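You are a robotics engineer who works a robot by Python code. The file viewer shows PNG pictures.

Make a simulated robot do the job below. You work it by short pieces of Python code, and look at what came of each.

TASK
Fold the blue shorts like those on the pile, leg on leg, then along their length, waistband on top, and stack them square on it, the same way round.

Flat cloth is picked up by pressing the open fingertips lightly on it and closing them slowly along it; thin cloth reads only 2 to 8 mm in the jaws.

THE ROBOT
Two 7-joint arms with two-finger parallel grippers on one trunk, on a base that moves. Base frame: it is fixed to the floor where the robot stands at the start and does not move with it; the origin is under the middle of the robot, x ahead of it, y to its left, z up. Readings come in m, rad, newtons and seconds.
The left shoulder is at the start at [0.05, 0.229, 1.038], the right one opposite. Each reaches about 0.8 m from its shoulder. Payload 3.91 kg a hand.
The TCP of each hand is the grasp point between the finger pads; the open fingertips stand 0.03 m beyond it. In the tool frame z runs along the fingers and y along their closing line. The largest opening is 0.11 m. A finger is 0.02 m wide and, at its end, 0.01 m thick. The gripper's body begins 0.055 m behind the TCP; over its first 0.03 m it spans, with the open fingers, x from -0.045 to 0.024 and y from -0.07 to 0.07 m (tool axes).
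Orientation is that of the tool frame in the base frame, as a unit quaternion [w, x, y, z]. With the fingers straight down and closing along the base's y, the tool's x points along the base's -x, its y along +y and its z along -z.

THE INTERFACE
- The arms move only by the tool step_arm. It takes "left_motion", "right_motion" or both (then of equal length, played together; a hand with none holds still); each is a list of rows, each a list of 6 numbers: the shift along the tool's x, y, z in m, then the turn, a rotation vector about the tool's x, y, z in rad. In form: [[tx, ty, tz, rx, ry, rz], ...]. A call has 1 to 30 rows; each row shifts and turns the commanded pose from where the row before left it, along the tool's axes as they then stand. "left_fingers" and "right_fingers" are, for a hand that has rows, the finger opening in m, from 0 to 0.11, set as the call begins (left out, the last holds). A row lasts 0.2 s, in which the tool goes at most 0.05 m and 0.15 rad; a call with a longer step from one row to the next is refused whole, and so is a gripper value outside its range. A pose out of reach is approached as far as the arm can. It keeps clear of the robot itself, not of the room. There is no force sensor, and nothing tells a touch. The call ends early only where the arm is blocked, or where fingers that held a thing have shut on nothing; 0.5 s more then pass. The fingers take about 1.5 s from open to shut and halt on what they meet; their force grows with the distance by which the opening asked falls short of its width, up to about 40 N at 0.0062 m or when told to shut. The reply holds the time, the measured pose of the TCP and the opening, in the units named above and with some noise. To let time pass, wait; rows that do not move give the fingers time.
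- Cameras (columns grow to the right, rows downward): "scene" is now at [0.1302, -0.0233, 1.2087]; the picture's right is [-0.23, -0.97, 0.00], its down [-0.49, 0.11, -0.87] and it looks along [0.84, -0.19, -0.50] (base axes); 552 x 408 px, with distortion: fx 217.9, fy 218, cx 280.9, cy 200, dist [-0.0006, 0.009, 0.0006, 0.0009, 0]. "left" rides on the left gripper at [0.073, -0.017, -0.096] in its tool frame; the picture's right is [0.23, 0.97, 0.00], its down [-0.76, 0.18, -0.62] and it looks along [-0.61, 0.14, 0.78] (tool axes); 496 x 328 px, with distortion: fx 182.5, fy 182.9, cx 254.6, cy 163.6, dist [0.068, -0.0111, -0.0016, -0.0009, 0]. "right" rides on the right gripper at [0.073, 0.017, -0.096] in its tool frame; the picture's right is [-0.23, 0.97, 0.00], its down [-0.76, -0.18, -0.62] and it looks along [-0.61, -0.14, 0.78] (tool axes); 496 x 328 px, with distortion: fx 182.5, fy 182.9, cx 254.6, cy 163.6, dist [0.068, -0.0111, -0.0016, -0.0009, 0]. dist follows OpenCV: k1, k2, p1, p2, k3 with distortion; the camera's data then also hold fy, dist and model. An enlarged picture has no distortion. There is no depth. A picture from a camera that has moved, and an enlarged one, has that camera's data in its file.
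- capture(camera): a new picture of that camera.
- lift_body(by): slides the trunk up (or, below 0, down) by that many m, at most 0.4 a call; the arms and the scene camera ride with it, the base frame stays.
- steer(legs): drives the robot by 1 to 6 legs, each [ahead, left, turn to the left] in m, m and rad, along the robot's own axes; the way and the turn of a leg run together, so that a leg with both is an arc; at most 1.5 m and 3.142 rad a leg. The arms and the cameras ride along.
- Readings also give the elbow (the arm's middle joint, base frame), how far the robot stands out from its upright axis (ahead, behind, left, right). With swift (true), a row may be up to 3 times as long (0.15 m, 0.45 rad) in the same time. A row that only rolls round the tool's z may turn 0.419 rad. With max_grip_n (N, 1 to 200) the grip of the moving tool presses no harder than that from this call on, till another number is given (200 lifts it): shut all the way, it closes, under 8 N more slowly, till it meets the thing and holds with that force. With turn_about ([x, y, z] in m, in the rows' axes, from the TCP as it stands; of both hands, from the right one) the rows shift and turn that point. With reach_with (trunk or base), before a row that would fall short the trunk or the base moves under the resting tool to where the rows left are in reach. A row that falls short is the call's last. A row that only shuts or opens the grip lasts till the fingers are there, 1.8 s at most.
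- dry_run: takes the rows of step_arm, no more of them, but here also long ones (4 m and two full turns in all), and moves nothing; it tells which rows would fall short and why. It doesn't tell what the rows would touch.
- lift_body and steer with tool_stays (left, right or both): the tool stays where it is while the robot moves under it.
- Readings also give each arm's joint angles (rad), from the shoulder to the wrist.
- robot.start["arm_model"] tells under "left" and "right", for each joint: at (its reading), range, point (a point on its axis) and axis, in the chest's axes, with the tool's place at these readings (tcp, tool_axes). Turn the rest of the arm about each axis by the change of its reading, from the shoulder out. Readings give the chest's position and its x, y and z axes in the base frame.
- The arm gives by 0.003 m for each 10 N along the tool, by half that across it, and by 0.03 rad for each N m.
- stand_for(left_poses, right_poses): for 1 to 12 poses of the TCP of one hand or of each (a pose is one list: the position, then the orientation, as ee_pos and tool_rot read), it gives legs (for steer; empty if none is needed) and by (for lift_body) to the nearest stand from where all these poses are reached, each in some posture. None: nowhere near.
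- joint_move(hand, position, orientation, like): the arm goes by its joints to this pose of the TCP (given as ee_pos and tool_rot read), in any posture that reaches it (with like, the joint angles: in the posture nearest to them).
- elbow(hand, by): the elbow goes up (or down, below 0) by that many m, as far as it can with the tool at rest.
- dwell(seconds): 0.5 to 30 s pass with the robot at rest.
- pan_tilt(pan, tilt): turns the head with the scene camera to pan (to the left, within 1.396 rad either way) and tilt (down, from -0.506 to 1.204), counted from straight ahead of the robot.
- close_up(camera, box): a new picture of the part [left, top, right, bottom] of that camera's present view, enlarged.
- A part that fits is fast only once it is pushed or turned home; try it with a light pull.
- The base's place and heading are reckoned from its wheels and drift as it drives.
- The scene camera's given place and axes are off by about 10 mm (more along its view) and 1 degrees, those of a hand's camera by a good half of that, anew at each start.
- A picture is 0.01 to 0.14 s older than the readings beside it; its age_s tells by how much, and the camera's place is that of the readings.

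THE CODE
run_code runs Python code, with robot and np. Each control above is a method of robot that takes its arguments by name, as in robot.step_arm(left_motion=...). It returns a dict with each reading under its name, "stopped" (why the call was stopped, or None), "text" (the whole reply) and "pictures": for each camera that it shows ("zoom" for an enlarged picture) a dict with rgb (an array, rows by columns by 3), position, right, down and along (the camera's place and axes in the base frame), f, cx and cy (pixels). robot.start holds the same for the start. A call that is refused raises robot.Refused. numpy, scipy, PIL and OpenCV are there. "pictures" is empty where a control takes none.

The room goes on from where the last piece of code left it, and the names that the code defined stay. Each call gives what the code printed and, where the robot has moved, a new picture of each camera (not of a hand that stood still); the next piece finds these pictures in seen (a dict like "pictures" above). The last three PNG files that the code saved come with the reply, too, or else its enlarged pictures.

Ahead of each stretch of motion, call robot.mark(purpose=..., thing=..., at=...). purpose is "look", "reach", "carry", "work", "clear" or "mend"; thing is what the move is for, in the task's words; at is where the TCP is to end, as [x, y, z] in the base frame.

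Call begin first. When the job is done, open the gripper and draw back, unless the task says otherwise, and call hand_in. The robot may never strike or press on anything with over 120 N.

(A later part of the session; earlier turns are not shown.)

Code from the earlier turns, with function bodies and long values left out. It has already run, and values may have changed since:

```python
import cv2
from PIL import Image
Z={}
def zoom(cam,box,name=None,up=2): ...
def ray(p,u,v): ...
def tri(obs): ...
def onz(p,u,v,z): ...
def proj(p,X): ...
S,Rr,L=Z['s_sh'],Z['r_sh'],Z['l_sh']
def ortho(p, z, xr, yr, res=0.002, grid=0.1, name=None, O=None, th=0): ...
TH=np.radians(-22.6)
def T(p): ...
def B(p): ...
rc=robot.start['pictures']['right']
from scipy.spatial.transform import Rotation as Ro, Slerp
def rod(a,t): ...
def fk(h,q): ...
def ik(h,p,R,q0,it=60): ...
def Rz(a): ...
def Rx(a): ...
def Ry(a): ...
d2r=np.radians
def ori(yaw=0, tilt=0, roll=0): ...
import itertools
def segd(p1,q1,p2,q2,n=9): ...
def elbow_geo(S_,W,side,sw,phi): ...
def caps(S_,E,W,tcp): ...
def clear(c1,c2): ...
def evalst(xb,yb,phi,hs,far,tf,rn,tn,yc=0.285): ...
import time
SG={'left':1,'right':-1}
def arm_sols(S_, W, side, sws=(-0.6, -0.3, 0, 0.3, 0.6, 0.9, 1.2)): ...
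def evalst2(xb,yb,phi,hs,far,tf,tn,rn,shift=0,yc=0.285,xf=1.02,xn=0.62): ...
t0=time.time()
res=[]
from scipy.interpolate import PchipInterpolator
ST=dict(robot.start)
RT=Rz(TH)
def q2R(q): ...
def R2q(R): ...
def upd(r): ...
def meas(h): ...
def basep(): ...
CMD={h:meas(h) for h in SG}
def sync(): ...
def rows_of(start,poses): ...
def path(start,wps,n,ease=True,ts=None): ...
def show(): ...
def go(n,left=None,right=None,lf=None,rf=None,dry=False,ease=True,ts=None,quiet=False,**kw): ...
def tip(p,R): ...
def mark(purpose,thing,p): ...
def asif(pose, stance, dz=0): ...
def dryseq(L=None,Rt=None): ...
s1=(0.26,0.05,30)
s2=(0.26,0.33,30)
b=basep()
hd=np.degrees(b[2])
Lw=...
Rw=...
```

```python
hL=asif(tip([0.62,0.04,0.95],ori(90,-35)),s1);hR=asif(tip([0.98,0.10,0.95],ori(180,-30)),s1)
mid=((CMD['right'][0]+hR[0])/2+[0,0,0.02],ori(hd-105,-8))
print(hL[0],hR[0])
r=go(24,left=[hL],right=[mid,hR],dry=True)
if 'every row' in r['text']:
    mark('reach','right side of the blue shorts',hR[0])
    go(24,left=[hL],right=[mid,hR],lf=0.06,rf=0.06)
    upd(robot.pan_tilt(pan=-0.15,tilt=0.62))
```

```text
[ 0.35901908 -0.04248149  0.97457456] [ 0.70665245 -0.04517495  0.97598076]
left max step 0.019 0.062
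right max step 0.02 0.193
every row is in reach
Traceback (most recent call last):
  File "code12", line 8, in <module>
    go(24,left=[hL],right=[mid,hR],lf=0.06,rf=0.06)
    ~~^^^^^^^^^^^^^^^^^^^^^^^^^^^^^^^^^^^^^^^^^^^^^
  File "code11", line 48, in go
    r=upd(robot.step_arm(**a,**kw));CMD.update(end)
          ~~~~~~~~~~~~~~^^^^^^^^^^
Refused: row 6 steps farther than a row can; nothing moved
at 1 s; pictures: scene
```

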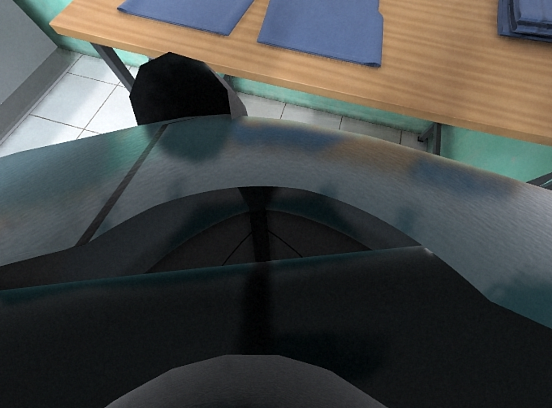

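```python
r=go(27,left=[hL],right=[mid,hR],dry=True,ease=False)
if 'every row' in r['text']:
    mark('reach','right side of the blue shorts',hR[0])
    go(27,left=[hL],right=[mid,hR],lf=0.06,rf=0.06,ease=False)
    upd(robot.pan_tilt(pan=-0.15,tilt=0.62))
```

```text
left max step 0.014 0.044
right max step 0.016 0.137
every row is in reach
left p [ 0.3589 -0.0428  0.975 ] err [-0.0001 -0.0003  0.0004] rot err 0.005 w 0.0596 q [2.014, 0.01, -1.737, 1.588, -0.717, 0.934, -0.759] elb [0.225 0.324 1.168]
right p [ 0.7068 -0.0453  0.9753] err [ 0.0001 -0.0001 -0.0007] rot err 0.002 w 0.0596 q [2.054, 0.639, -2.07, 1.272, -1.62, 1.264, 1.138] elb [ 0.416 -0.26   1.15 ]
base [ 0.001 -0.003  0.392] chest z 1.0378 t 7.3 stopped None [0.67, 0.3, 0.3, 0.47]
at 9 s; pictures: scene, right, left
```

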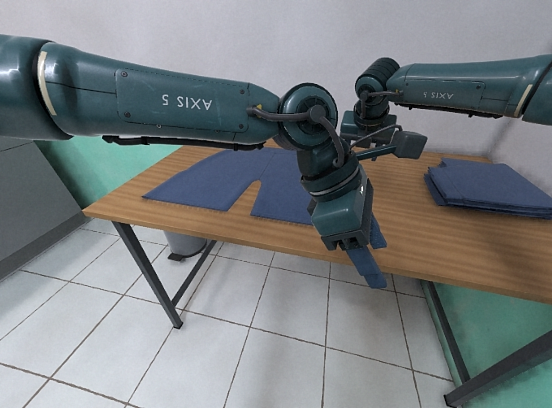

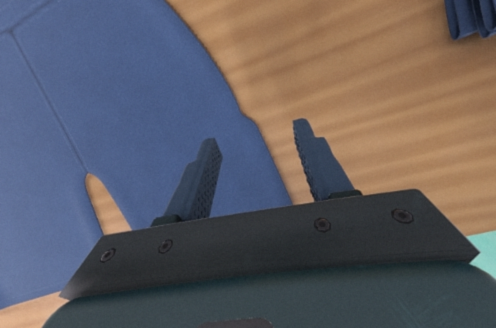

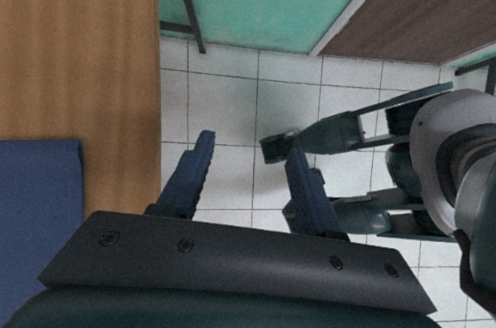

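```python
V1=dict(seen)
a=zoom('left',[240,60,496,260],'l_body')
b=zoom('scene',[415,145,552,235],'s_pile2')
c=zoom('right',[0,0,330,230],'r_sh2')
print({k:v for k,v in V1['left'].items() if k!='rgb'})
```

```text
{'position': array([ 0.3261, -0.1894,  1.0948]), 'right': array([-0.9348,  0.3325,  0.1252]), 'down': array([0.343 , 0.9363, 0.0748]), 'along': array([-0.0924,  0.1129, -0.9893]), 'f': 182.5, 'cx': 254.6, 'cy': 163.6, 'fy': 182.9, 'dist': array([ 0.068 , -0.0111, -0.0016, -0.0009,  0.    ]), 'model': 'radial', 'age_s': 0.032}
at 9 s; pictures: l_body.png, s_pile2.png, r_sh2.png
```

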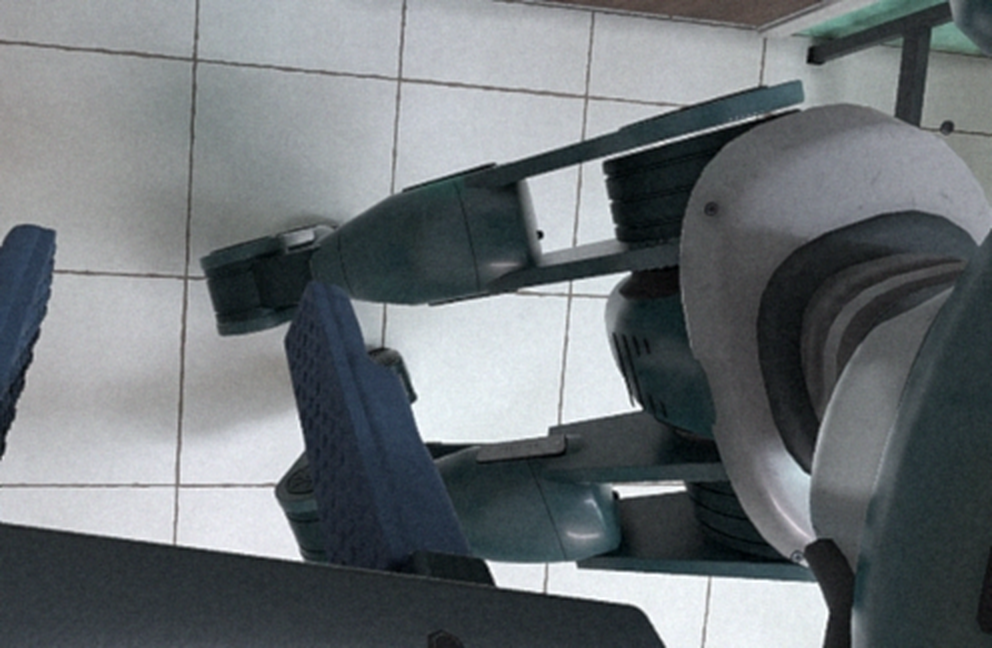

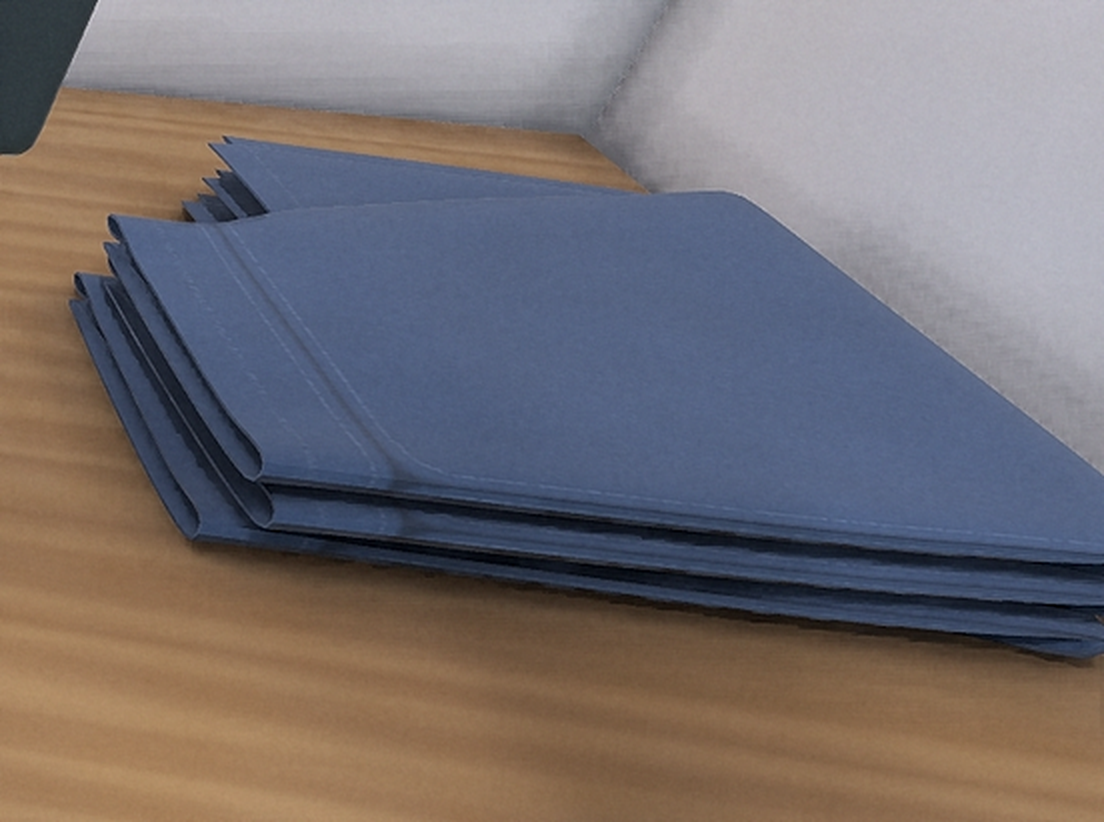

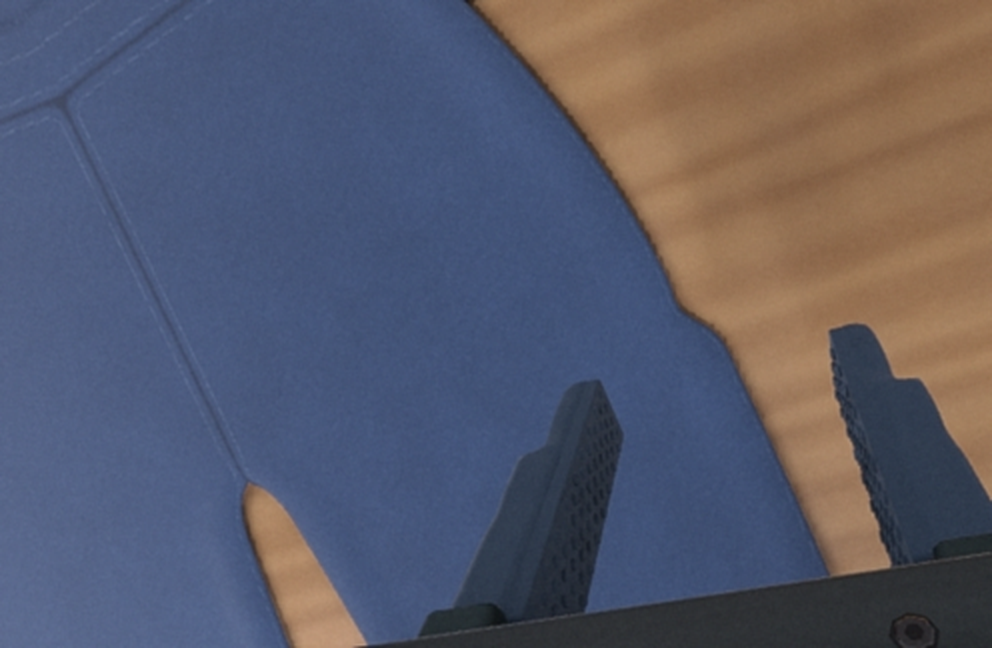

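```python
LB=Z['l_body']
for n,(u,v),zs in (('pelvis front',(700,370),(0.6,0.65,0.7,0.75)),('pelvis front R',(683,220),(0.6,0.7)),('pelvis side',(860,105),(0.6,0.7)),('hip motor',(605,310),(0.5,0.6)),('hipR',(605,170),(0.5,0.6)),('belly',(812,490),(0.75,0.8,0.85)),('chest',(857,600),(0.9,0.95,1.0)),('knee',(205,290),(0.1,0.2,0.3,0.4)),('kneeL',(278,490),(0.1,0.2,0.3,0.4)),('thigh out',(800,82),(0.55,0.65))):
    print(n,[onz(LB,u/2,v/2,z).round(3).tolist() for z in zs])
R2=Z['r_sh2'];L1=V1['left']
print('crotch',tri([(R2,125,242),(L,230,214)]),tri([(R2,125,242),(S,301,195)]))
print('kink',tri([(R2,340,154),(L,62.5,147)]),tri([(R2,340,154),(Rr,41,211)]))
print('A',tri([(L1,80,140),(L,41,42.5)]),tri([(L1,80,140),(Rr,33,115.5)]),tri([(L1,80,140),(S,505,297)]))
for z in (0.79,0.80,0.81,0.82):
    print(z,'edge L1',T(onz(L1,160,20,z)).round(3),T(onz(L1,160,190,z)).round(3),'R0',T(onz(rc,10,83,z)).round(3),T(onz(rc,300,129,z)).round(3))
_=ortho(V1['right'],0.805,(0.45,1.15),(-0.4,0.6),0.001,name='o1',th=TH)
```

```text
pelvis front [[-0.163, 0.065, 0.6], [-0.114, 0.039, 0.65], [-0.064, 0.013, 0.7], [-0.015, -0.012, 0.75]]
pelvis front R [[-0.183, -0.074, 0.6], [-0.08, -0.098, 0.7]]
pelvis side [[-0.387, -0.117, 0.6], [-0.243, -0.132, 0.7]]
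hip motor [[-0.17, 0.011, 0.5], [-0.087, -0.022, 0.6]]
hipR [[-0.212, -0.132, 0.5], [-0.122, -0.142, 0.6]]
belly [[-0.073, 0.097, 0.75], [-0.015, 0.056, 0.8], [0.043, 0.014, 0.85]]
chest [[0.092, 0.024, 0.9], [0.152, -0.031, 0.95], [0.212, -0.086, 1.0]]
knee [[0.177, -0.134, 0.1], [0.192, -0.14, 0.2], [0.207, -0.146, 0.3], [0.222, -0.151, 0.4]]
kneeL [[0.172, 0.234, 0.1], [0.187, 0.191, 0.2], [0.203, 0.149, 0.3], [0.218, 0.106, 0.4]]
thigh out [[-0.397, -0.153, 0.55], [-0.265, -0.16, 0.65]]
crotch (array([ 0.804 , -0.0487,  0.814 ]), [0.0071, 0.0071]) (array([ 0.8065, -0.0388,  0.8011]), [0.0031, 0.0031])
kink (array([ 0.6991, -0.316 ,  0.8191]), [0.0039, 0.0039]) (array([ 0.7007, -0.3158,  0.7971]), [0.001, 0.001])
A (array([ 0.5121, -0.2668,  0.8195]), [0.0075, 0.0075]) (array([ 0.5125, -0.2699,  0.8049]), [0.0015, 0.0015]) (array([ 0.5241, -0.2733,  0.7872]), [0.0, 0.0])
0.79 edge L1 [ 0.482 -0.228  0.79 ] [0.482 0.02  0.79 ] R0 [ 0.489 -0.532  0.79 ] [0.482 0.105 0.79 ]
0.8 edge L1 [ 0.478 -0.222  0.8  ] [0.478 0.017 0.8  ] R0 [ 0.484 -0.521  0.8  ] [0.478 0.102 0.8  ]
0.81 edge L1 [ 0.475 -0.216  0.81 ] [0.475 0.015 0.81 ] R0 [ 0.479 -0.509  0.81 ] [0.473 0.098 0.81 ]
0.82 edge L1 [ 0.471 -0.211  0.82 ] [0.471 0.013 0.82 ] R0 [ 0.474 -0.498  0.82 ] [0.468 0.094 0.82 ]
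at 9 s; pictures: o1.png
```

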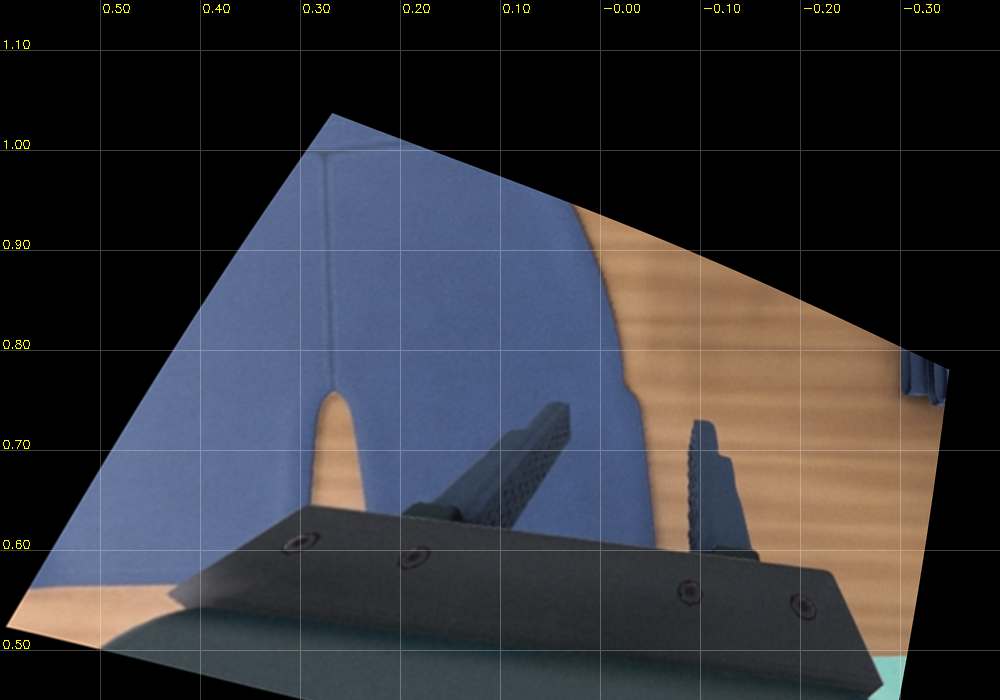

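```python
def leg_to(x,y,hdeg):
    b=basep();d=Rz(b[2]).T[:2,:2]@(np.array([x,y])-b[:2]);th=d2r(hdeg)-b[2]
    if abs(th)>1e-4:
        V=np.array([[np.sin(th),-(1-np.cos(th))],[1-np.cos(th),np.sin(th)]])/th;d=np.linalg.solve(V,d)
    return [float(d[0]),float(d[1]),float(th)]
def drive(x,y,hdeg,**kw):
    r=upd(robot.steer(legs=[leg_to(x,y,hdeg)],**kw));sync()
    if r['stopped']:print(r['text'])
    show();return r
print(leg_to(0.29,0.05,30))
mark('reach','right side of the blue shorts',[1.0,0.10,0.975])
r=drive(0.29,0.05,30)
```

```text
[0.282498678966644, -0.08064123633893522, 0.1311543646475803]
left p [0.6459 0.0545 0.975 ] err [0. 0. 0.] rot err 0.000 w 0.0596 q [2.014, 0.012, -1.737, 1.59, -0.717, 0.934, -0.761] elb [0.466 0.401 1.168]
right p [0.9911 0.096  0.9754] err [0. 0. 0.] rot err 0.000 w 0.0596 q [2.056, 0.641, -2.07, 1.276, -1.621, 1.264, 1.138] elb [ 0.73  -0.154  1.15 ]
base [0.284 0.052 0.527] chest z 1.0377 t 10.8 stopped None [0.67, 0.3, 0.3, 0.47]
at 11 s; pictures: scene, right, left
```

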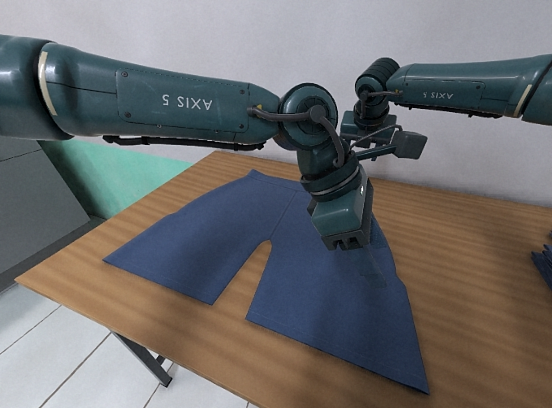

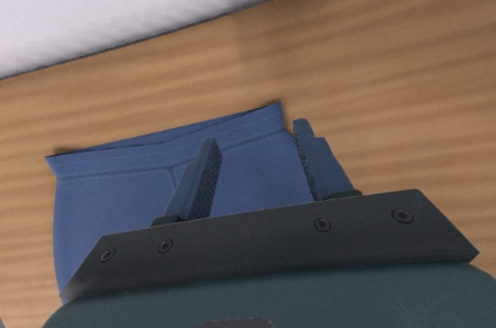

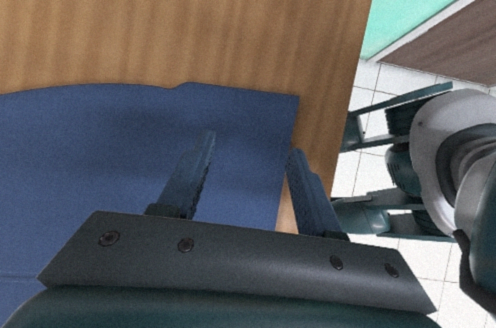

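```python
V2=dict(seen)
a=zoom('right',[130,70,330,200],'r_w')
b=zoom('left',[150,50,330,170],'l_h')
o1=ortho(V2['right'],0.805,(0.5,1.2),(-0.15,0.7),0.001,th=TH);o2=ortho(V2['left'],0.805,(0.5,1.2),(-0.15,0.7),0.001,th=TH);o3=ortho(V2['scene'],0.805,(0.5,1.2),(-0.15,0.7),0.001,th=TH)
Image.fromarray(np.vstack([np.hstack([o1,o2]),np.hstack([o3,o3*0])])).save('o1.png')
```

```text
at 11 s; pictures: r_w.png, l_h.png, o1.png
```

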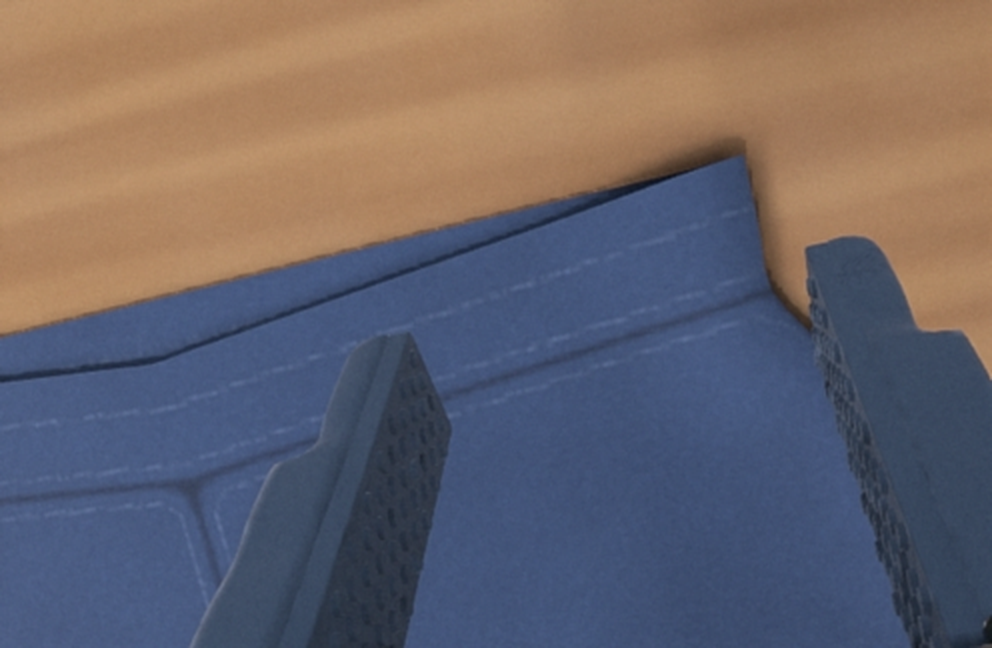

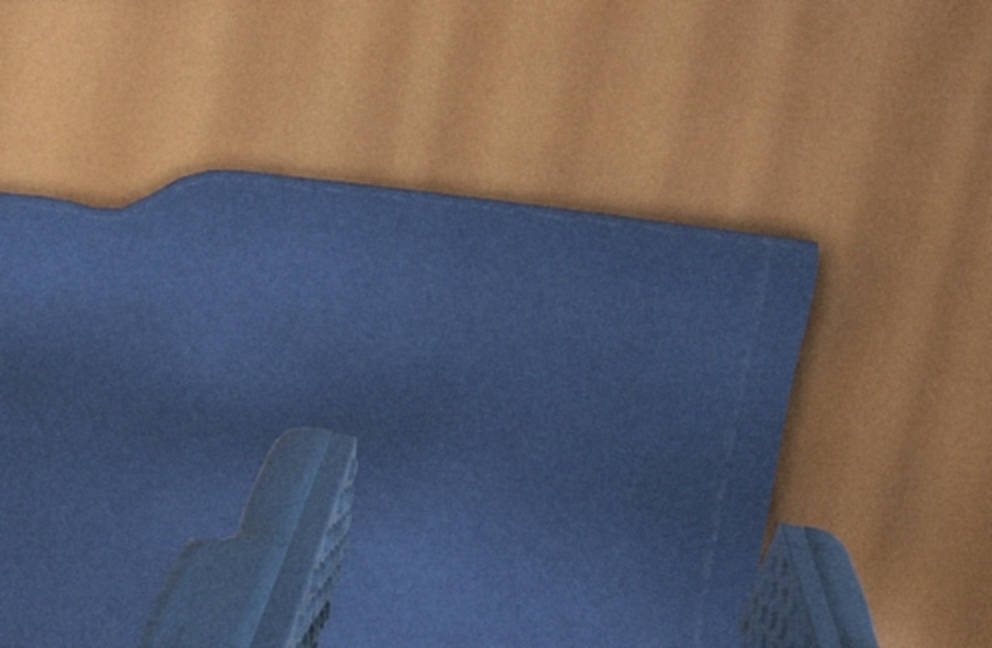

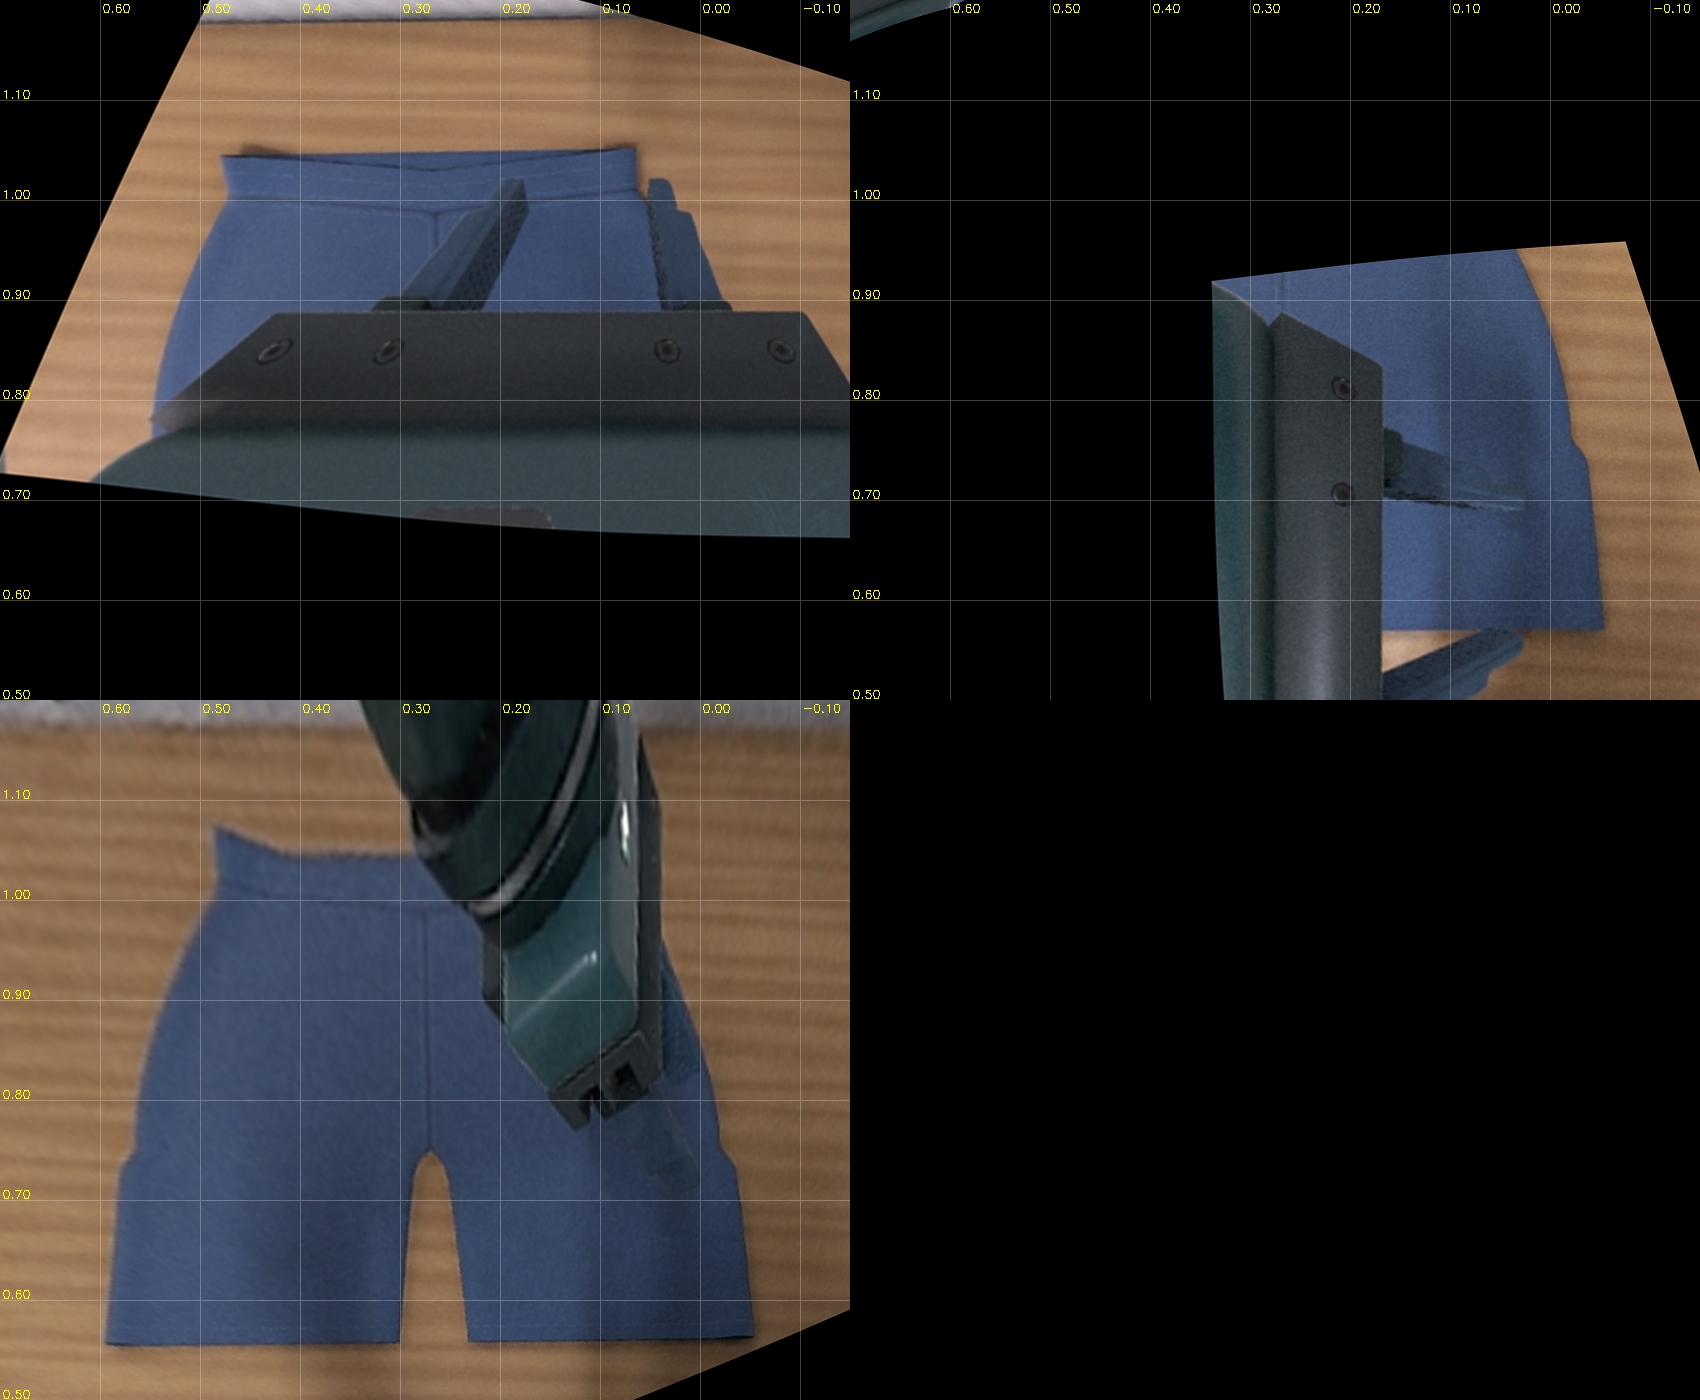

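```python
LH,RW=Z['l_h'],Z['r_w']
x,e=tri([(L1,80.3,140),(LH,409,121)]);print('A',T(x),e)
x,e=tri([(R2,31,51),(RW,96,244)]);print('junction',T(x),e)
x,e=tri([(R2,341,154),(LH,63,104)]);print('kink',T(x),e)
for n,p,(u,v) in (('WR',RW,(372,77)),('WRlow',RW,(384,145)),('A',LH,(409,121)),('seam',LH,(300,108))):
    print(n,[T(onz(p,u,v,z)).round(4).tolist() for z in(0.80,0.815)])
# check the hand cameras against the fingertips
for h,p in(('right',RW),('left',LH)):
    P_=np.array(ST[h+'_ee_pos']);R_=q2R(ST[h+'_tool_rot']);w=ST[h+'_gripper_width']/2
    for sy in(-1,1):
        print(h,sy,(2*proj(p,[P_+R_@[sx*0.01,sy*w,0.03] for sx in(1,-1)])).round(0).tolist())
```

```text
A [ 0.5724515  -0.05124463  0.8106    ] [0.0005, 0.0005]
junction [0.98489022 0.26005855 0.8152    ] [0.0022, 0.0022]
kink [ 0.76699935 -0.02420439  0.7896    ] [0.0022, 0.0022]
WR [[1.0525, 0.0635, 0.8], [1.0501, 0.0643, 0.815]]
WRlow [[1.011, 0.0636, 0.8], [1.0108, 0.0643, 0.815]]
A [[0.5692, -0.0555, 0.8], [0.5739, -0.0501, 0.815]]
seam [[0.6341, -0.0487, 0.8], [0.6355, -0.0437, 0.815]]
right -1 [[413.0, 320.0], [456.0, 422.0]]
right 1 [[798.0, 239.0], [811.0, 353.0]]
left -1 [[370.0, 364.0], [355.0, 490.0]]
left 1 [[794.0, 453.0], [747.0, 565.0]]
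at 11 s; pictures: none, as the robot has not moved
```

```python
OFF={'left':(-13/2/LH['f']*0.135,72/2/LH['f']*0.135),'right':(0,10/2/RW['f']*0.135)}
print(OFF)
def cc(p,h):
    if h=='scene':return p
    q=dict(p);q['position']=np.array(p['position'])-OFF[h][0]*np.array(p['right'])-OFF[h][1]*np.array(p['down']);return q
OL=ori(90,-30);OR=ori(180,-25)
gL=tip([0.62,-0.046,0.835],OL);gR=tip([1.028,0.091,0.835],OR)
r=go(10,left=[gL],right=[gR],dry=True)
if 'every row' in r['text']:
    mark('reach','right side of the blue shorts',gR[0])
    go(10,left=[gL],right=[gR])
    a=zoom('right',[150,70,350,220],'r_w3');b=zoom('left',[150,70,350,220],'l_h3')
```

```text
{'left': (-0.0017317939609236236, 0.009591474245115453), 'right': (0, 0.0014569393481545434)}
left max step 0.018 0.011
right max step 0.014 0.011
every row is in reach
left p [ 0.6204 -0.0306  0.861 ] err [0.0004 0.0004 0.    ] rot err 0.005 w 0.0596 q [1.963, -0.297, -1.909, 1.585, -0.866, 0.663, -0.56] elb [0.504 0.316 1.143]
right p [1.0158 0.092  0.8616] err [ 0.0005  0.001  -0.0006] rot err 0.003 w 0.0596 q [1.819, 0.611, -2.07, 1.122, -1.618, 1.119, 1.079] elb [ 0.748 -0.135  1.093]
base [0.285 0.05  0.524] chest z 1.0378 t 13.2 stopped None [0.69, 0.3, 0.3, 0.46]
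at 13 s; pictures: scene, right, left, r_w3.png, l_h3.png
```

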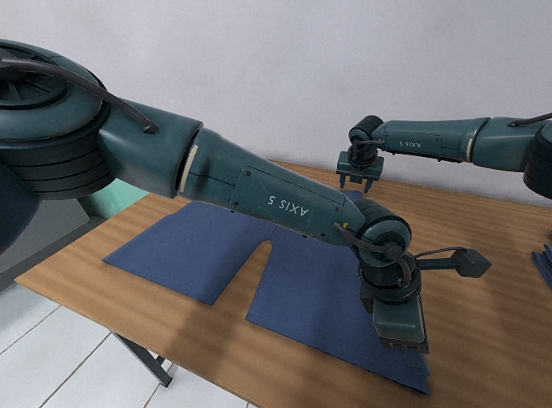

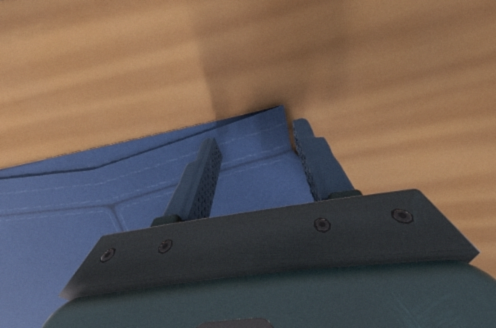

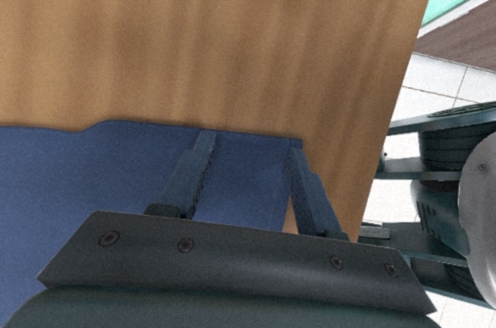

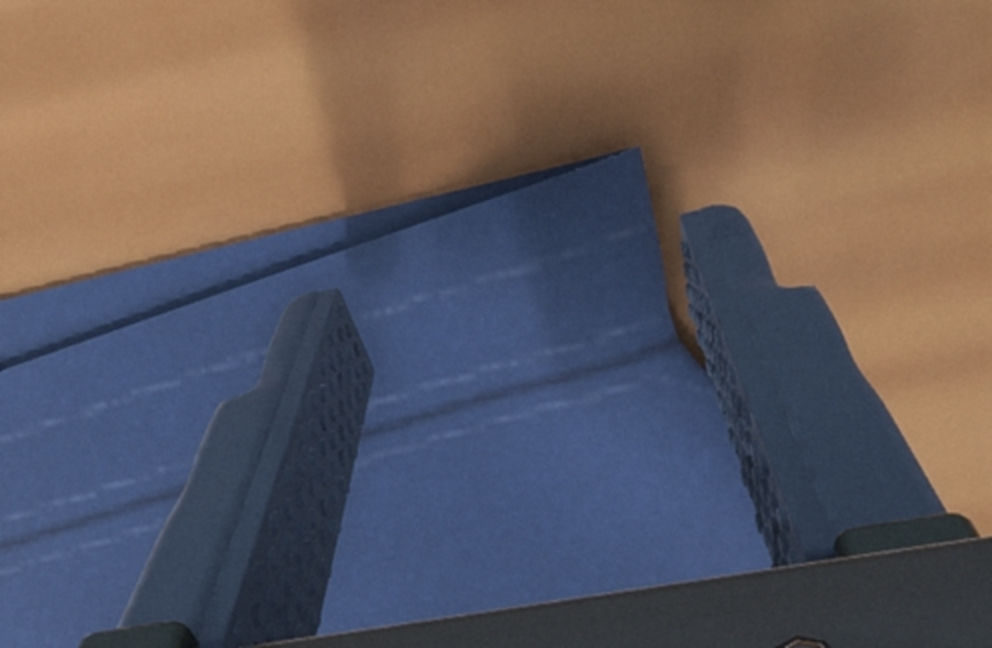

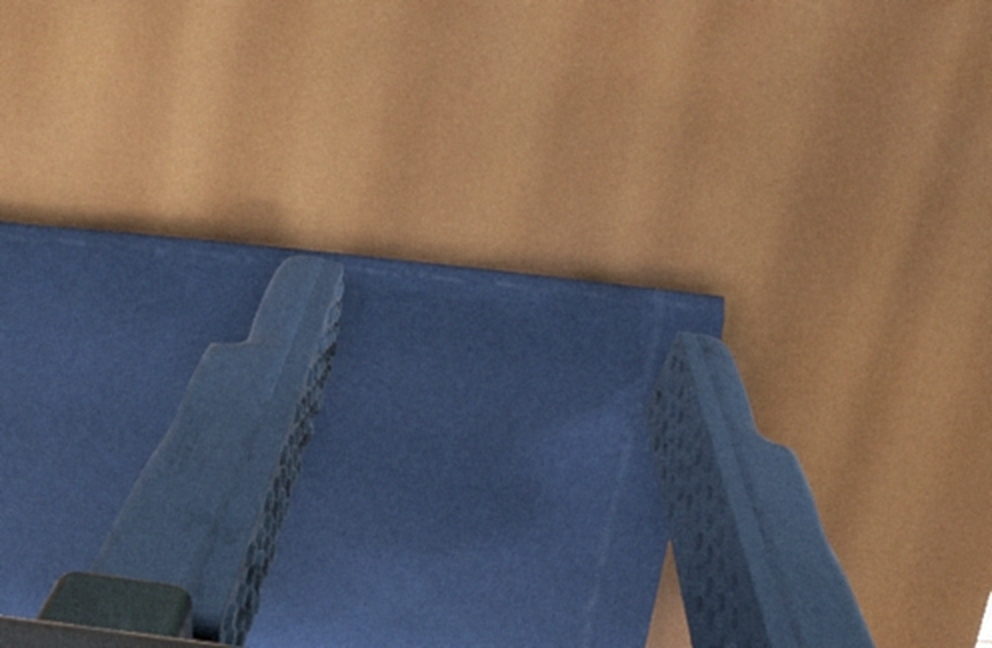

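```python
V3=dict(seen)
x,e=tri([(cc(Z['l_h3'],'left'),362,148.5),(cc(LH,'left'),409,121)]);print('A',T(x),e)
x,e=tri([(cc(Z['r_w3'],'right'),319.5,74),(cc(RW,'right'),372,77.5)]);print('WR',T(x),e)
x,e=tri([(cc(V3['right'],'right'),113,207),(cc(RW,'right'),96,244)]);print('junction',T(x),e)
def sweep(p1,p2,xr,yr,zs):
    out=[]
    for z in zs:
        a,b=[ortho(p,z,xr,yr,0.001,0,th=TH).astype(np.float32).mean(2) for p in(p1,p2)]
        a,b=[cv2.GaussianBlur(x,(0,0),1.5)-cv2.GaussianBlur(x,(0,0),8) for x in(a,b)]
        out.append((a*b).sum()/np.sqrt((a*a).sum()*(b*b).sum()))
    i=int(np.argmax(out));return round(zs[i],4),round(float(out[i]),3)
zs=np.arange(0.77,0.83,0.001)
print('left table',sweep(cc(V2['left'],'left'),cc(V3['left'],'left'),(0.5,0.85),(-0.17,-0.08),zs),sweep(cc(V2['left'],'left'),cc(V3['left'],'left'),(0.7,0.85),(-0.15,-0.06),zs),sweep(cc(V2['left'],'left'),cc(V3['left'],'left'),(0.46,0.56),(-0.17,-0.05),zs))
print('right table',sweep(cc(V2['right'],'right'),cc(V3['right'],'right'),(1.07,1.16),(0.15,0.3),zs),sweep(cc(V2['right'],'right'),cc(V3['right'],'right'),(0.97,1.12),(-0.1,0.02),zs))
```

```text
A [ 0.57043184 -0.06356701  0.8043    ] [0.0002, 0.0002]
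WR [1.05040701 0.06441274 0.8206    ] [0.0, 0.0]
junction [0.98597511 0.26083509 0.8087    ] [0.001, 0.001]
left table (np.float64(0.785), 0.027) (np.float64(0.786), 0.081) (np.float64(0.799), 0.573)
right table (np.float64(0.787), 0.931) (np.float64(0.8), 0.12)
at 13 s; pictures: none, as the robot has not moved
```

```python
def lag(h): return meas(h)[0][2]-CMD[h][0][2]
def shifted(h,d): return (CMD[h][0]+np.array(d,float),CMD[h][1])
go(3,left=[tip([0.62,-0.049,0.810],OL)],right=[tip([1.029,0.090,0.810],OR)],quiet=True)
l0={h:lag(h) for h in SG};print(l0)
todo=set(SG)
for i in range(7):
    go(1,**{h:[shifted(h,[0,0,-0.004])] for h in todo},quiet=True)
    print({h:(round(CMD[h][0][2]+0.03*CMD[h][1][2,2],4),(meas(h)[0]-CMD[h][0]).round(4).tolist()) for h in SG},ST['t'],ST['stopped'])
    todo={h for h in todo if lag(h)-l0[h]<0.0012}
    if not todo:break
show()
a=zoom('right',[150,70,350,220],'r_w4');b=zoom('left',[150,70,350,220],'l_h4')
```

```text
{'left': np.float64(0.0008192378864667615), 'right': np.float64(0.00191076638890042)}
{'left': (np.float64(0.806), [0.0003, -0.0003, 0.0046]), 'right': (np.float64(0.806), [0.0005, 0.001, 0.0055])} 14.7 None
left p [ 0.6203 -0.0343  0.8366] err [ 0.0003 -0.0003  0.0046] rot err 0.003 w 0.0596 q [1.941, -0.335, -1.965, 1.566, -0.855, 0.611, -0.579] elb [0.508 0.306 1.134]
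right p [1.0168 0.091  0.8387] err [0.0005 0.001  0.0055] rot err 0.007 w 0.0592 q [1.777, 0.611, -2.075, 1.119, -1.642, 1.072, 1.101] elb [ 0.75  -0.134  1.081]
base [0.285 0.05  0.524] chest z 1.0371 t 14.7 stopped None [0.69, 0.3, 0.3, 0.46]
at 15 s; pictures: scene, right, left, r_w4.png, l_h4.png
```

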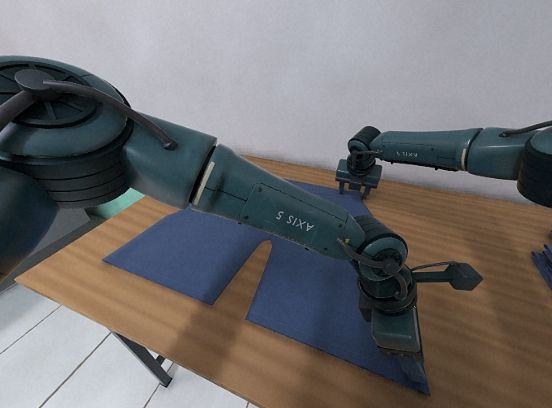

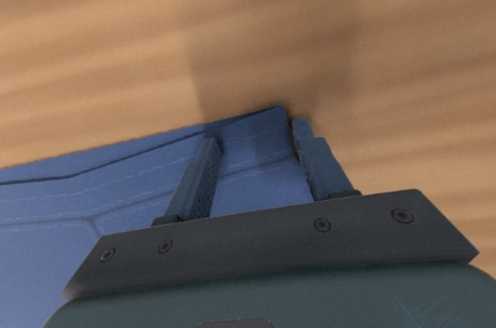

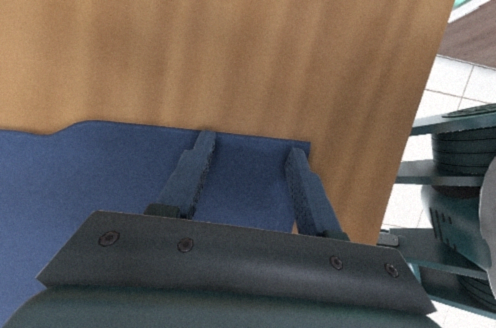

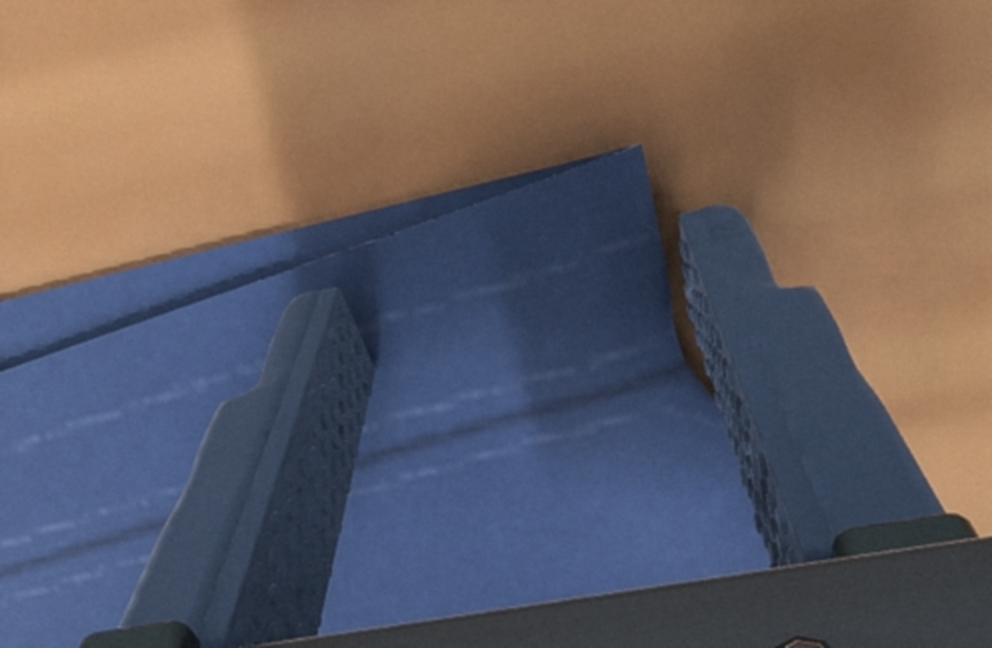

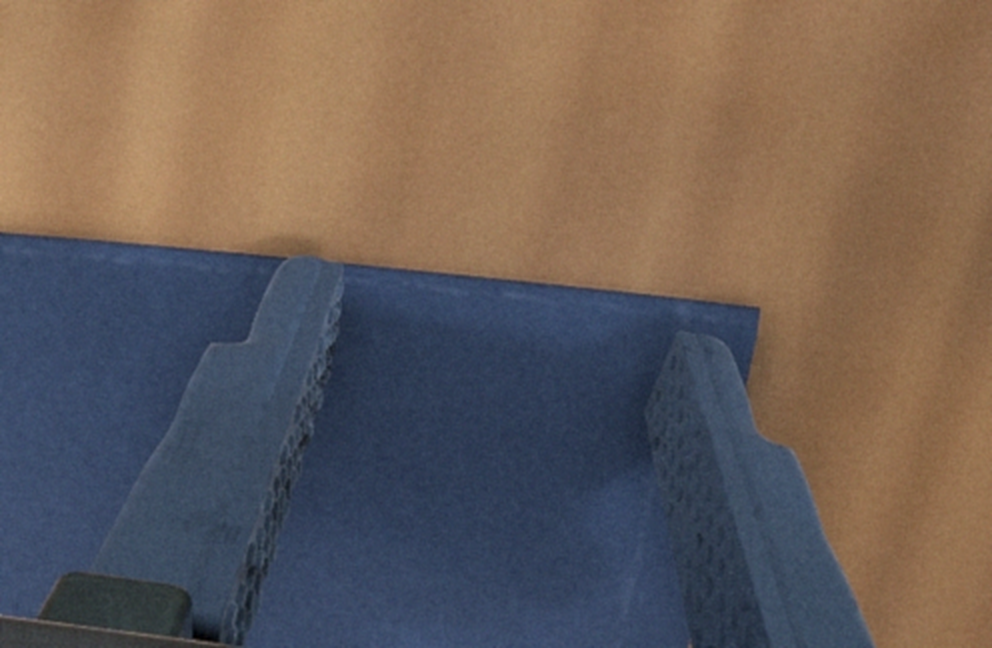

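```python
mark('work','pinch the right side of the blue shorts',CMD['right'][0]+[0,0.024,0.002])
for i,w in enumerate((0.045,0.03,0.015,0.0)):
    dzl,dzr=(0.002,0.0028) if i==0 else (0,0)
    go(2,left=[shifted('left',[0.006,0,dzl])],right=[shifted('right',[0,0.006,dzr])],lf=w,rf=w,quiet=True,ease=False)
    print(w,{h:(ST[h+'_gripper_width'],(meas(h)[0]-CMD[h][0]).round(4).tolist()) for h in SG},ST['t'])
show()
a=zoom('right',[150,70,350,220],'r_w4');b=zoom('left',[150,70,350,220],'l_h4')
```

```text
0.045 {'left': (0.0452, [0.0008, 0.0001, 0.0031]), 'right': (0.0446, [0.0012, -0.0002, 0.003])} 15.9
0.03 {'left': (0.0297, [0.0007, 0.0001, 0.0028]), 'right': (0.0283, [0.0006, 0.0008, 0.0029])} 17.3
0.015 {'left': (0.0151, [0.0012, 0.0005, 0.003]), 'right': (0.0135, [-0.0001, -0.0004, 0.0028])} 18.4
0.0 {'left': (0.0076, [0.0003, 0.0006, 0.0033]), 'right': (0.007, [0.0002, -0.001, 0.0033])} 19.4
left p [ 0.6443 -0.0334  0.8373] err [0.0003 0.0006 0.0033] rot err 0.005 w 0.0076 q [1.892, -0.347, -1.955, 1.463, -0.846, 0.681, -0.641] elb [0.512 0.304 1.121]
right p [1.0165 0.113  0.8393] err [ 0.0002 -0.001   0.0033] rot err 0.005 w 0.007 q [1.772, 0.538, -2.093, 1.054, -1.604, 1.07, 1.1] elb [ 0.75  -0.111  1.083]
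base [0.285 0.05  0.524] chest z 1.0376 t 19.4 stopped None [0.69, 0.3, 0.3, 0.44]
at 19 s; pictures: scene, right, left, r_w4.png, l_h4.png
```

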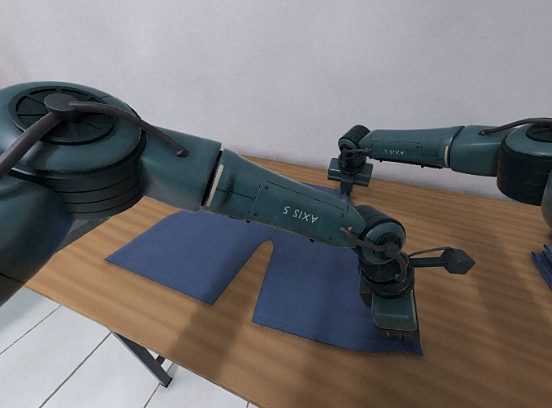

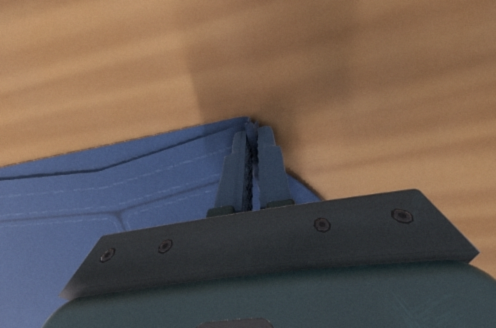

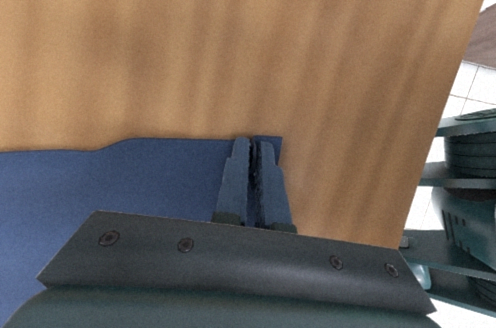

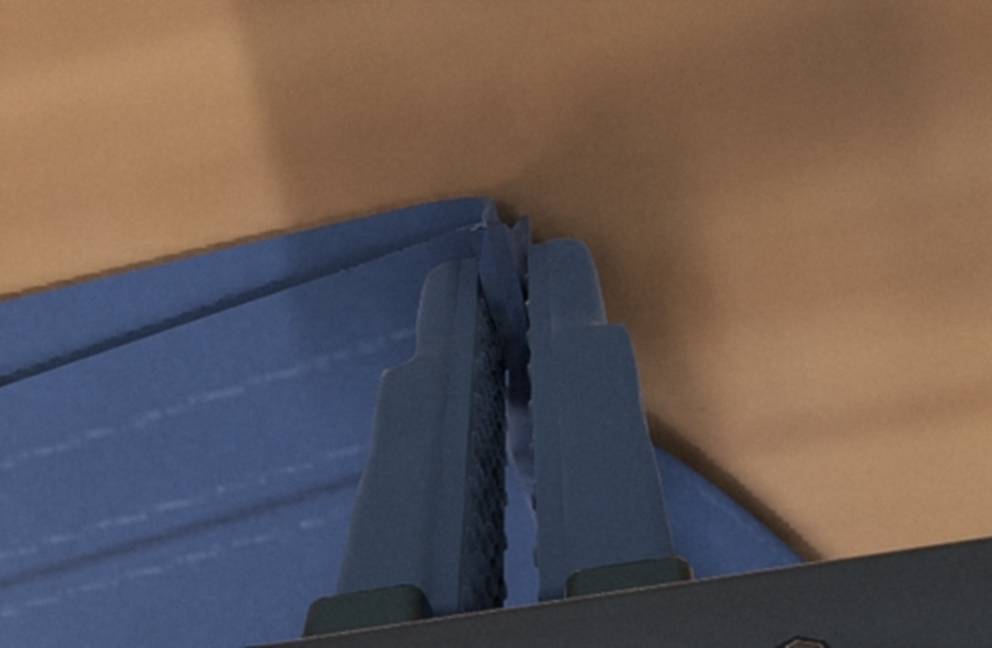

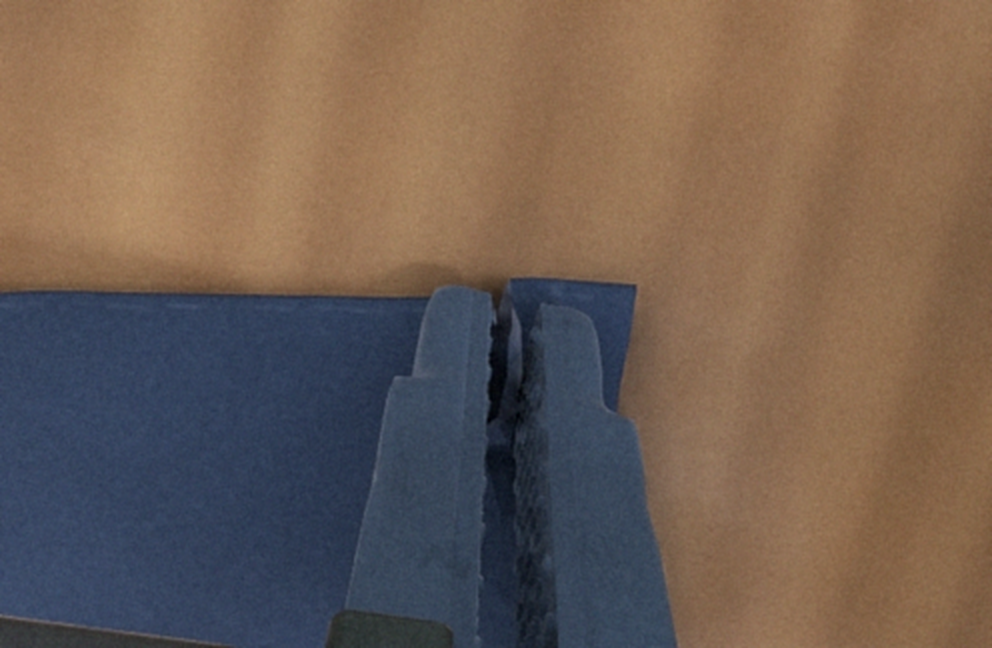

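```python
def tops(V,z=0.81,xr=(0.45,1.2),yr=(-0.15,0.7),res=0.001,cams=('right','left','scene'),name='o1'):
    o=[ortho(cc(V[c],c),z,xr,yr,res,th=TH) for c in cams]
    if len(o)==3:im=np.vstack([np.hstack(o[:2]),np.hstack([o[2],o[2]*0])])
    else:im=np.hstack(o)
    Image.fromarray(im).save(name+'.png')
V4=dict(seen);tops(V4)
```

```text
at 19 s; pictures: o1.png
```

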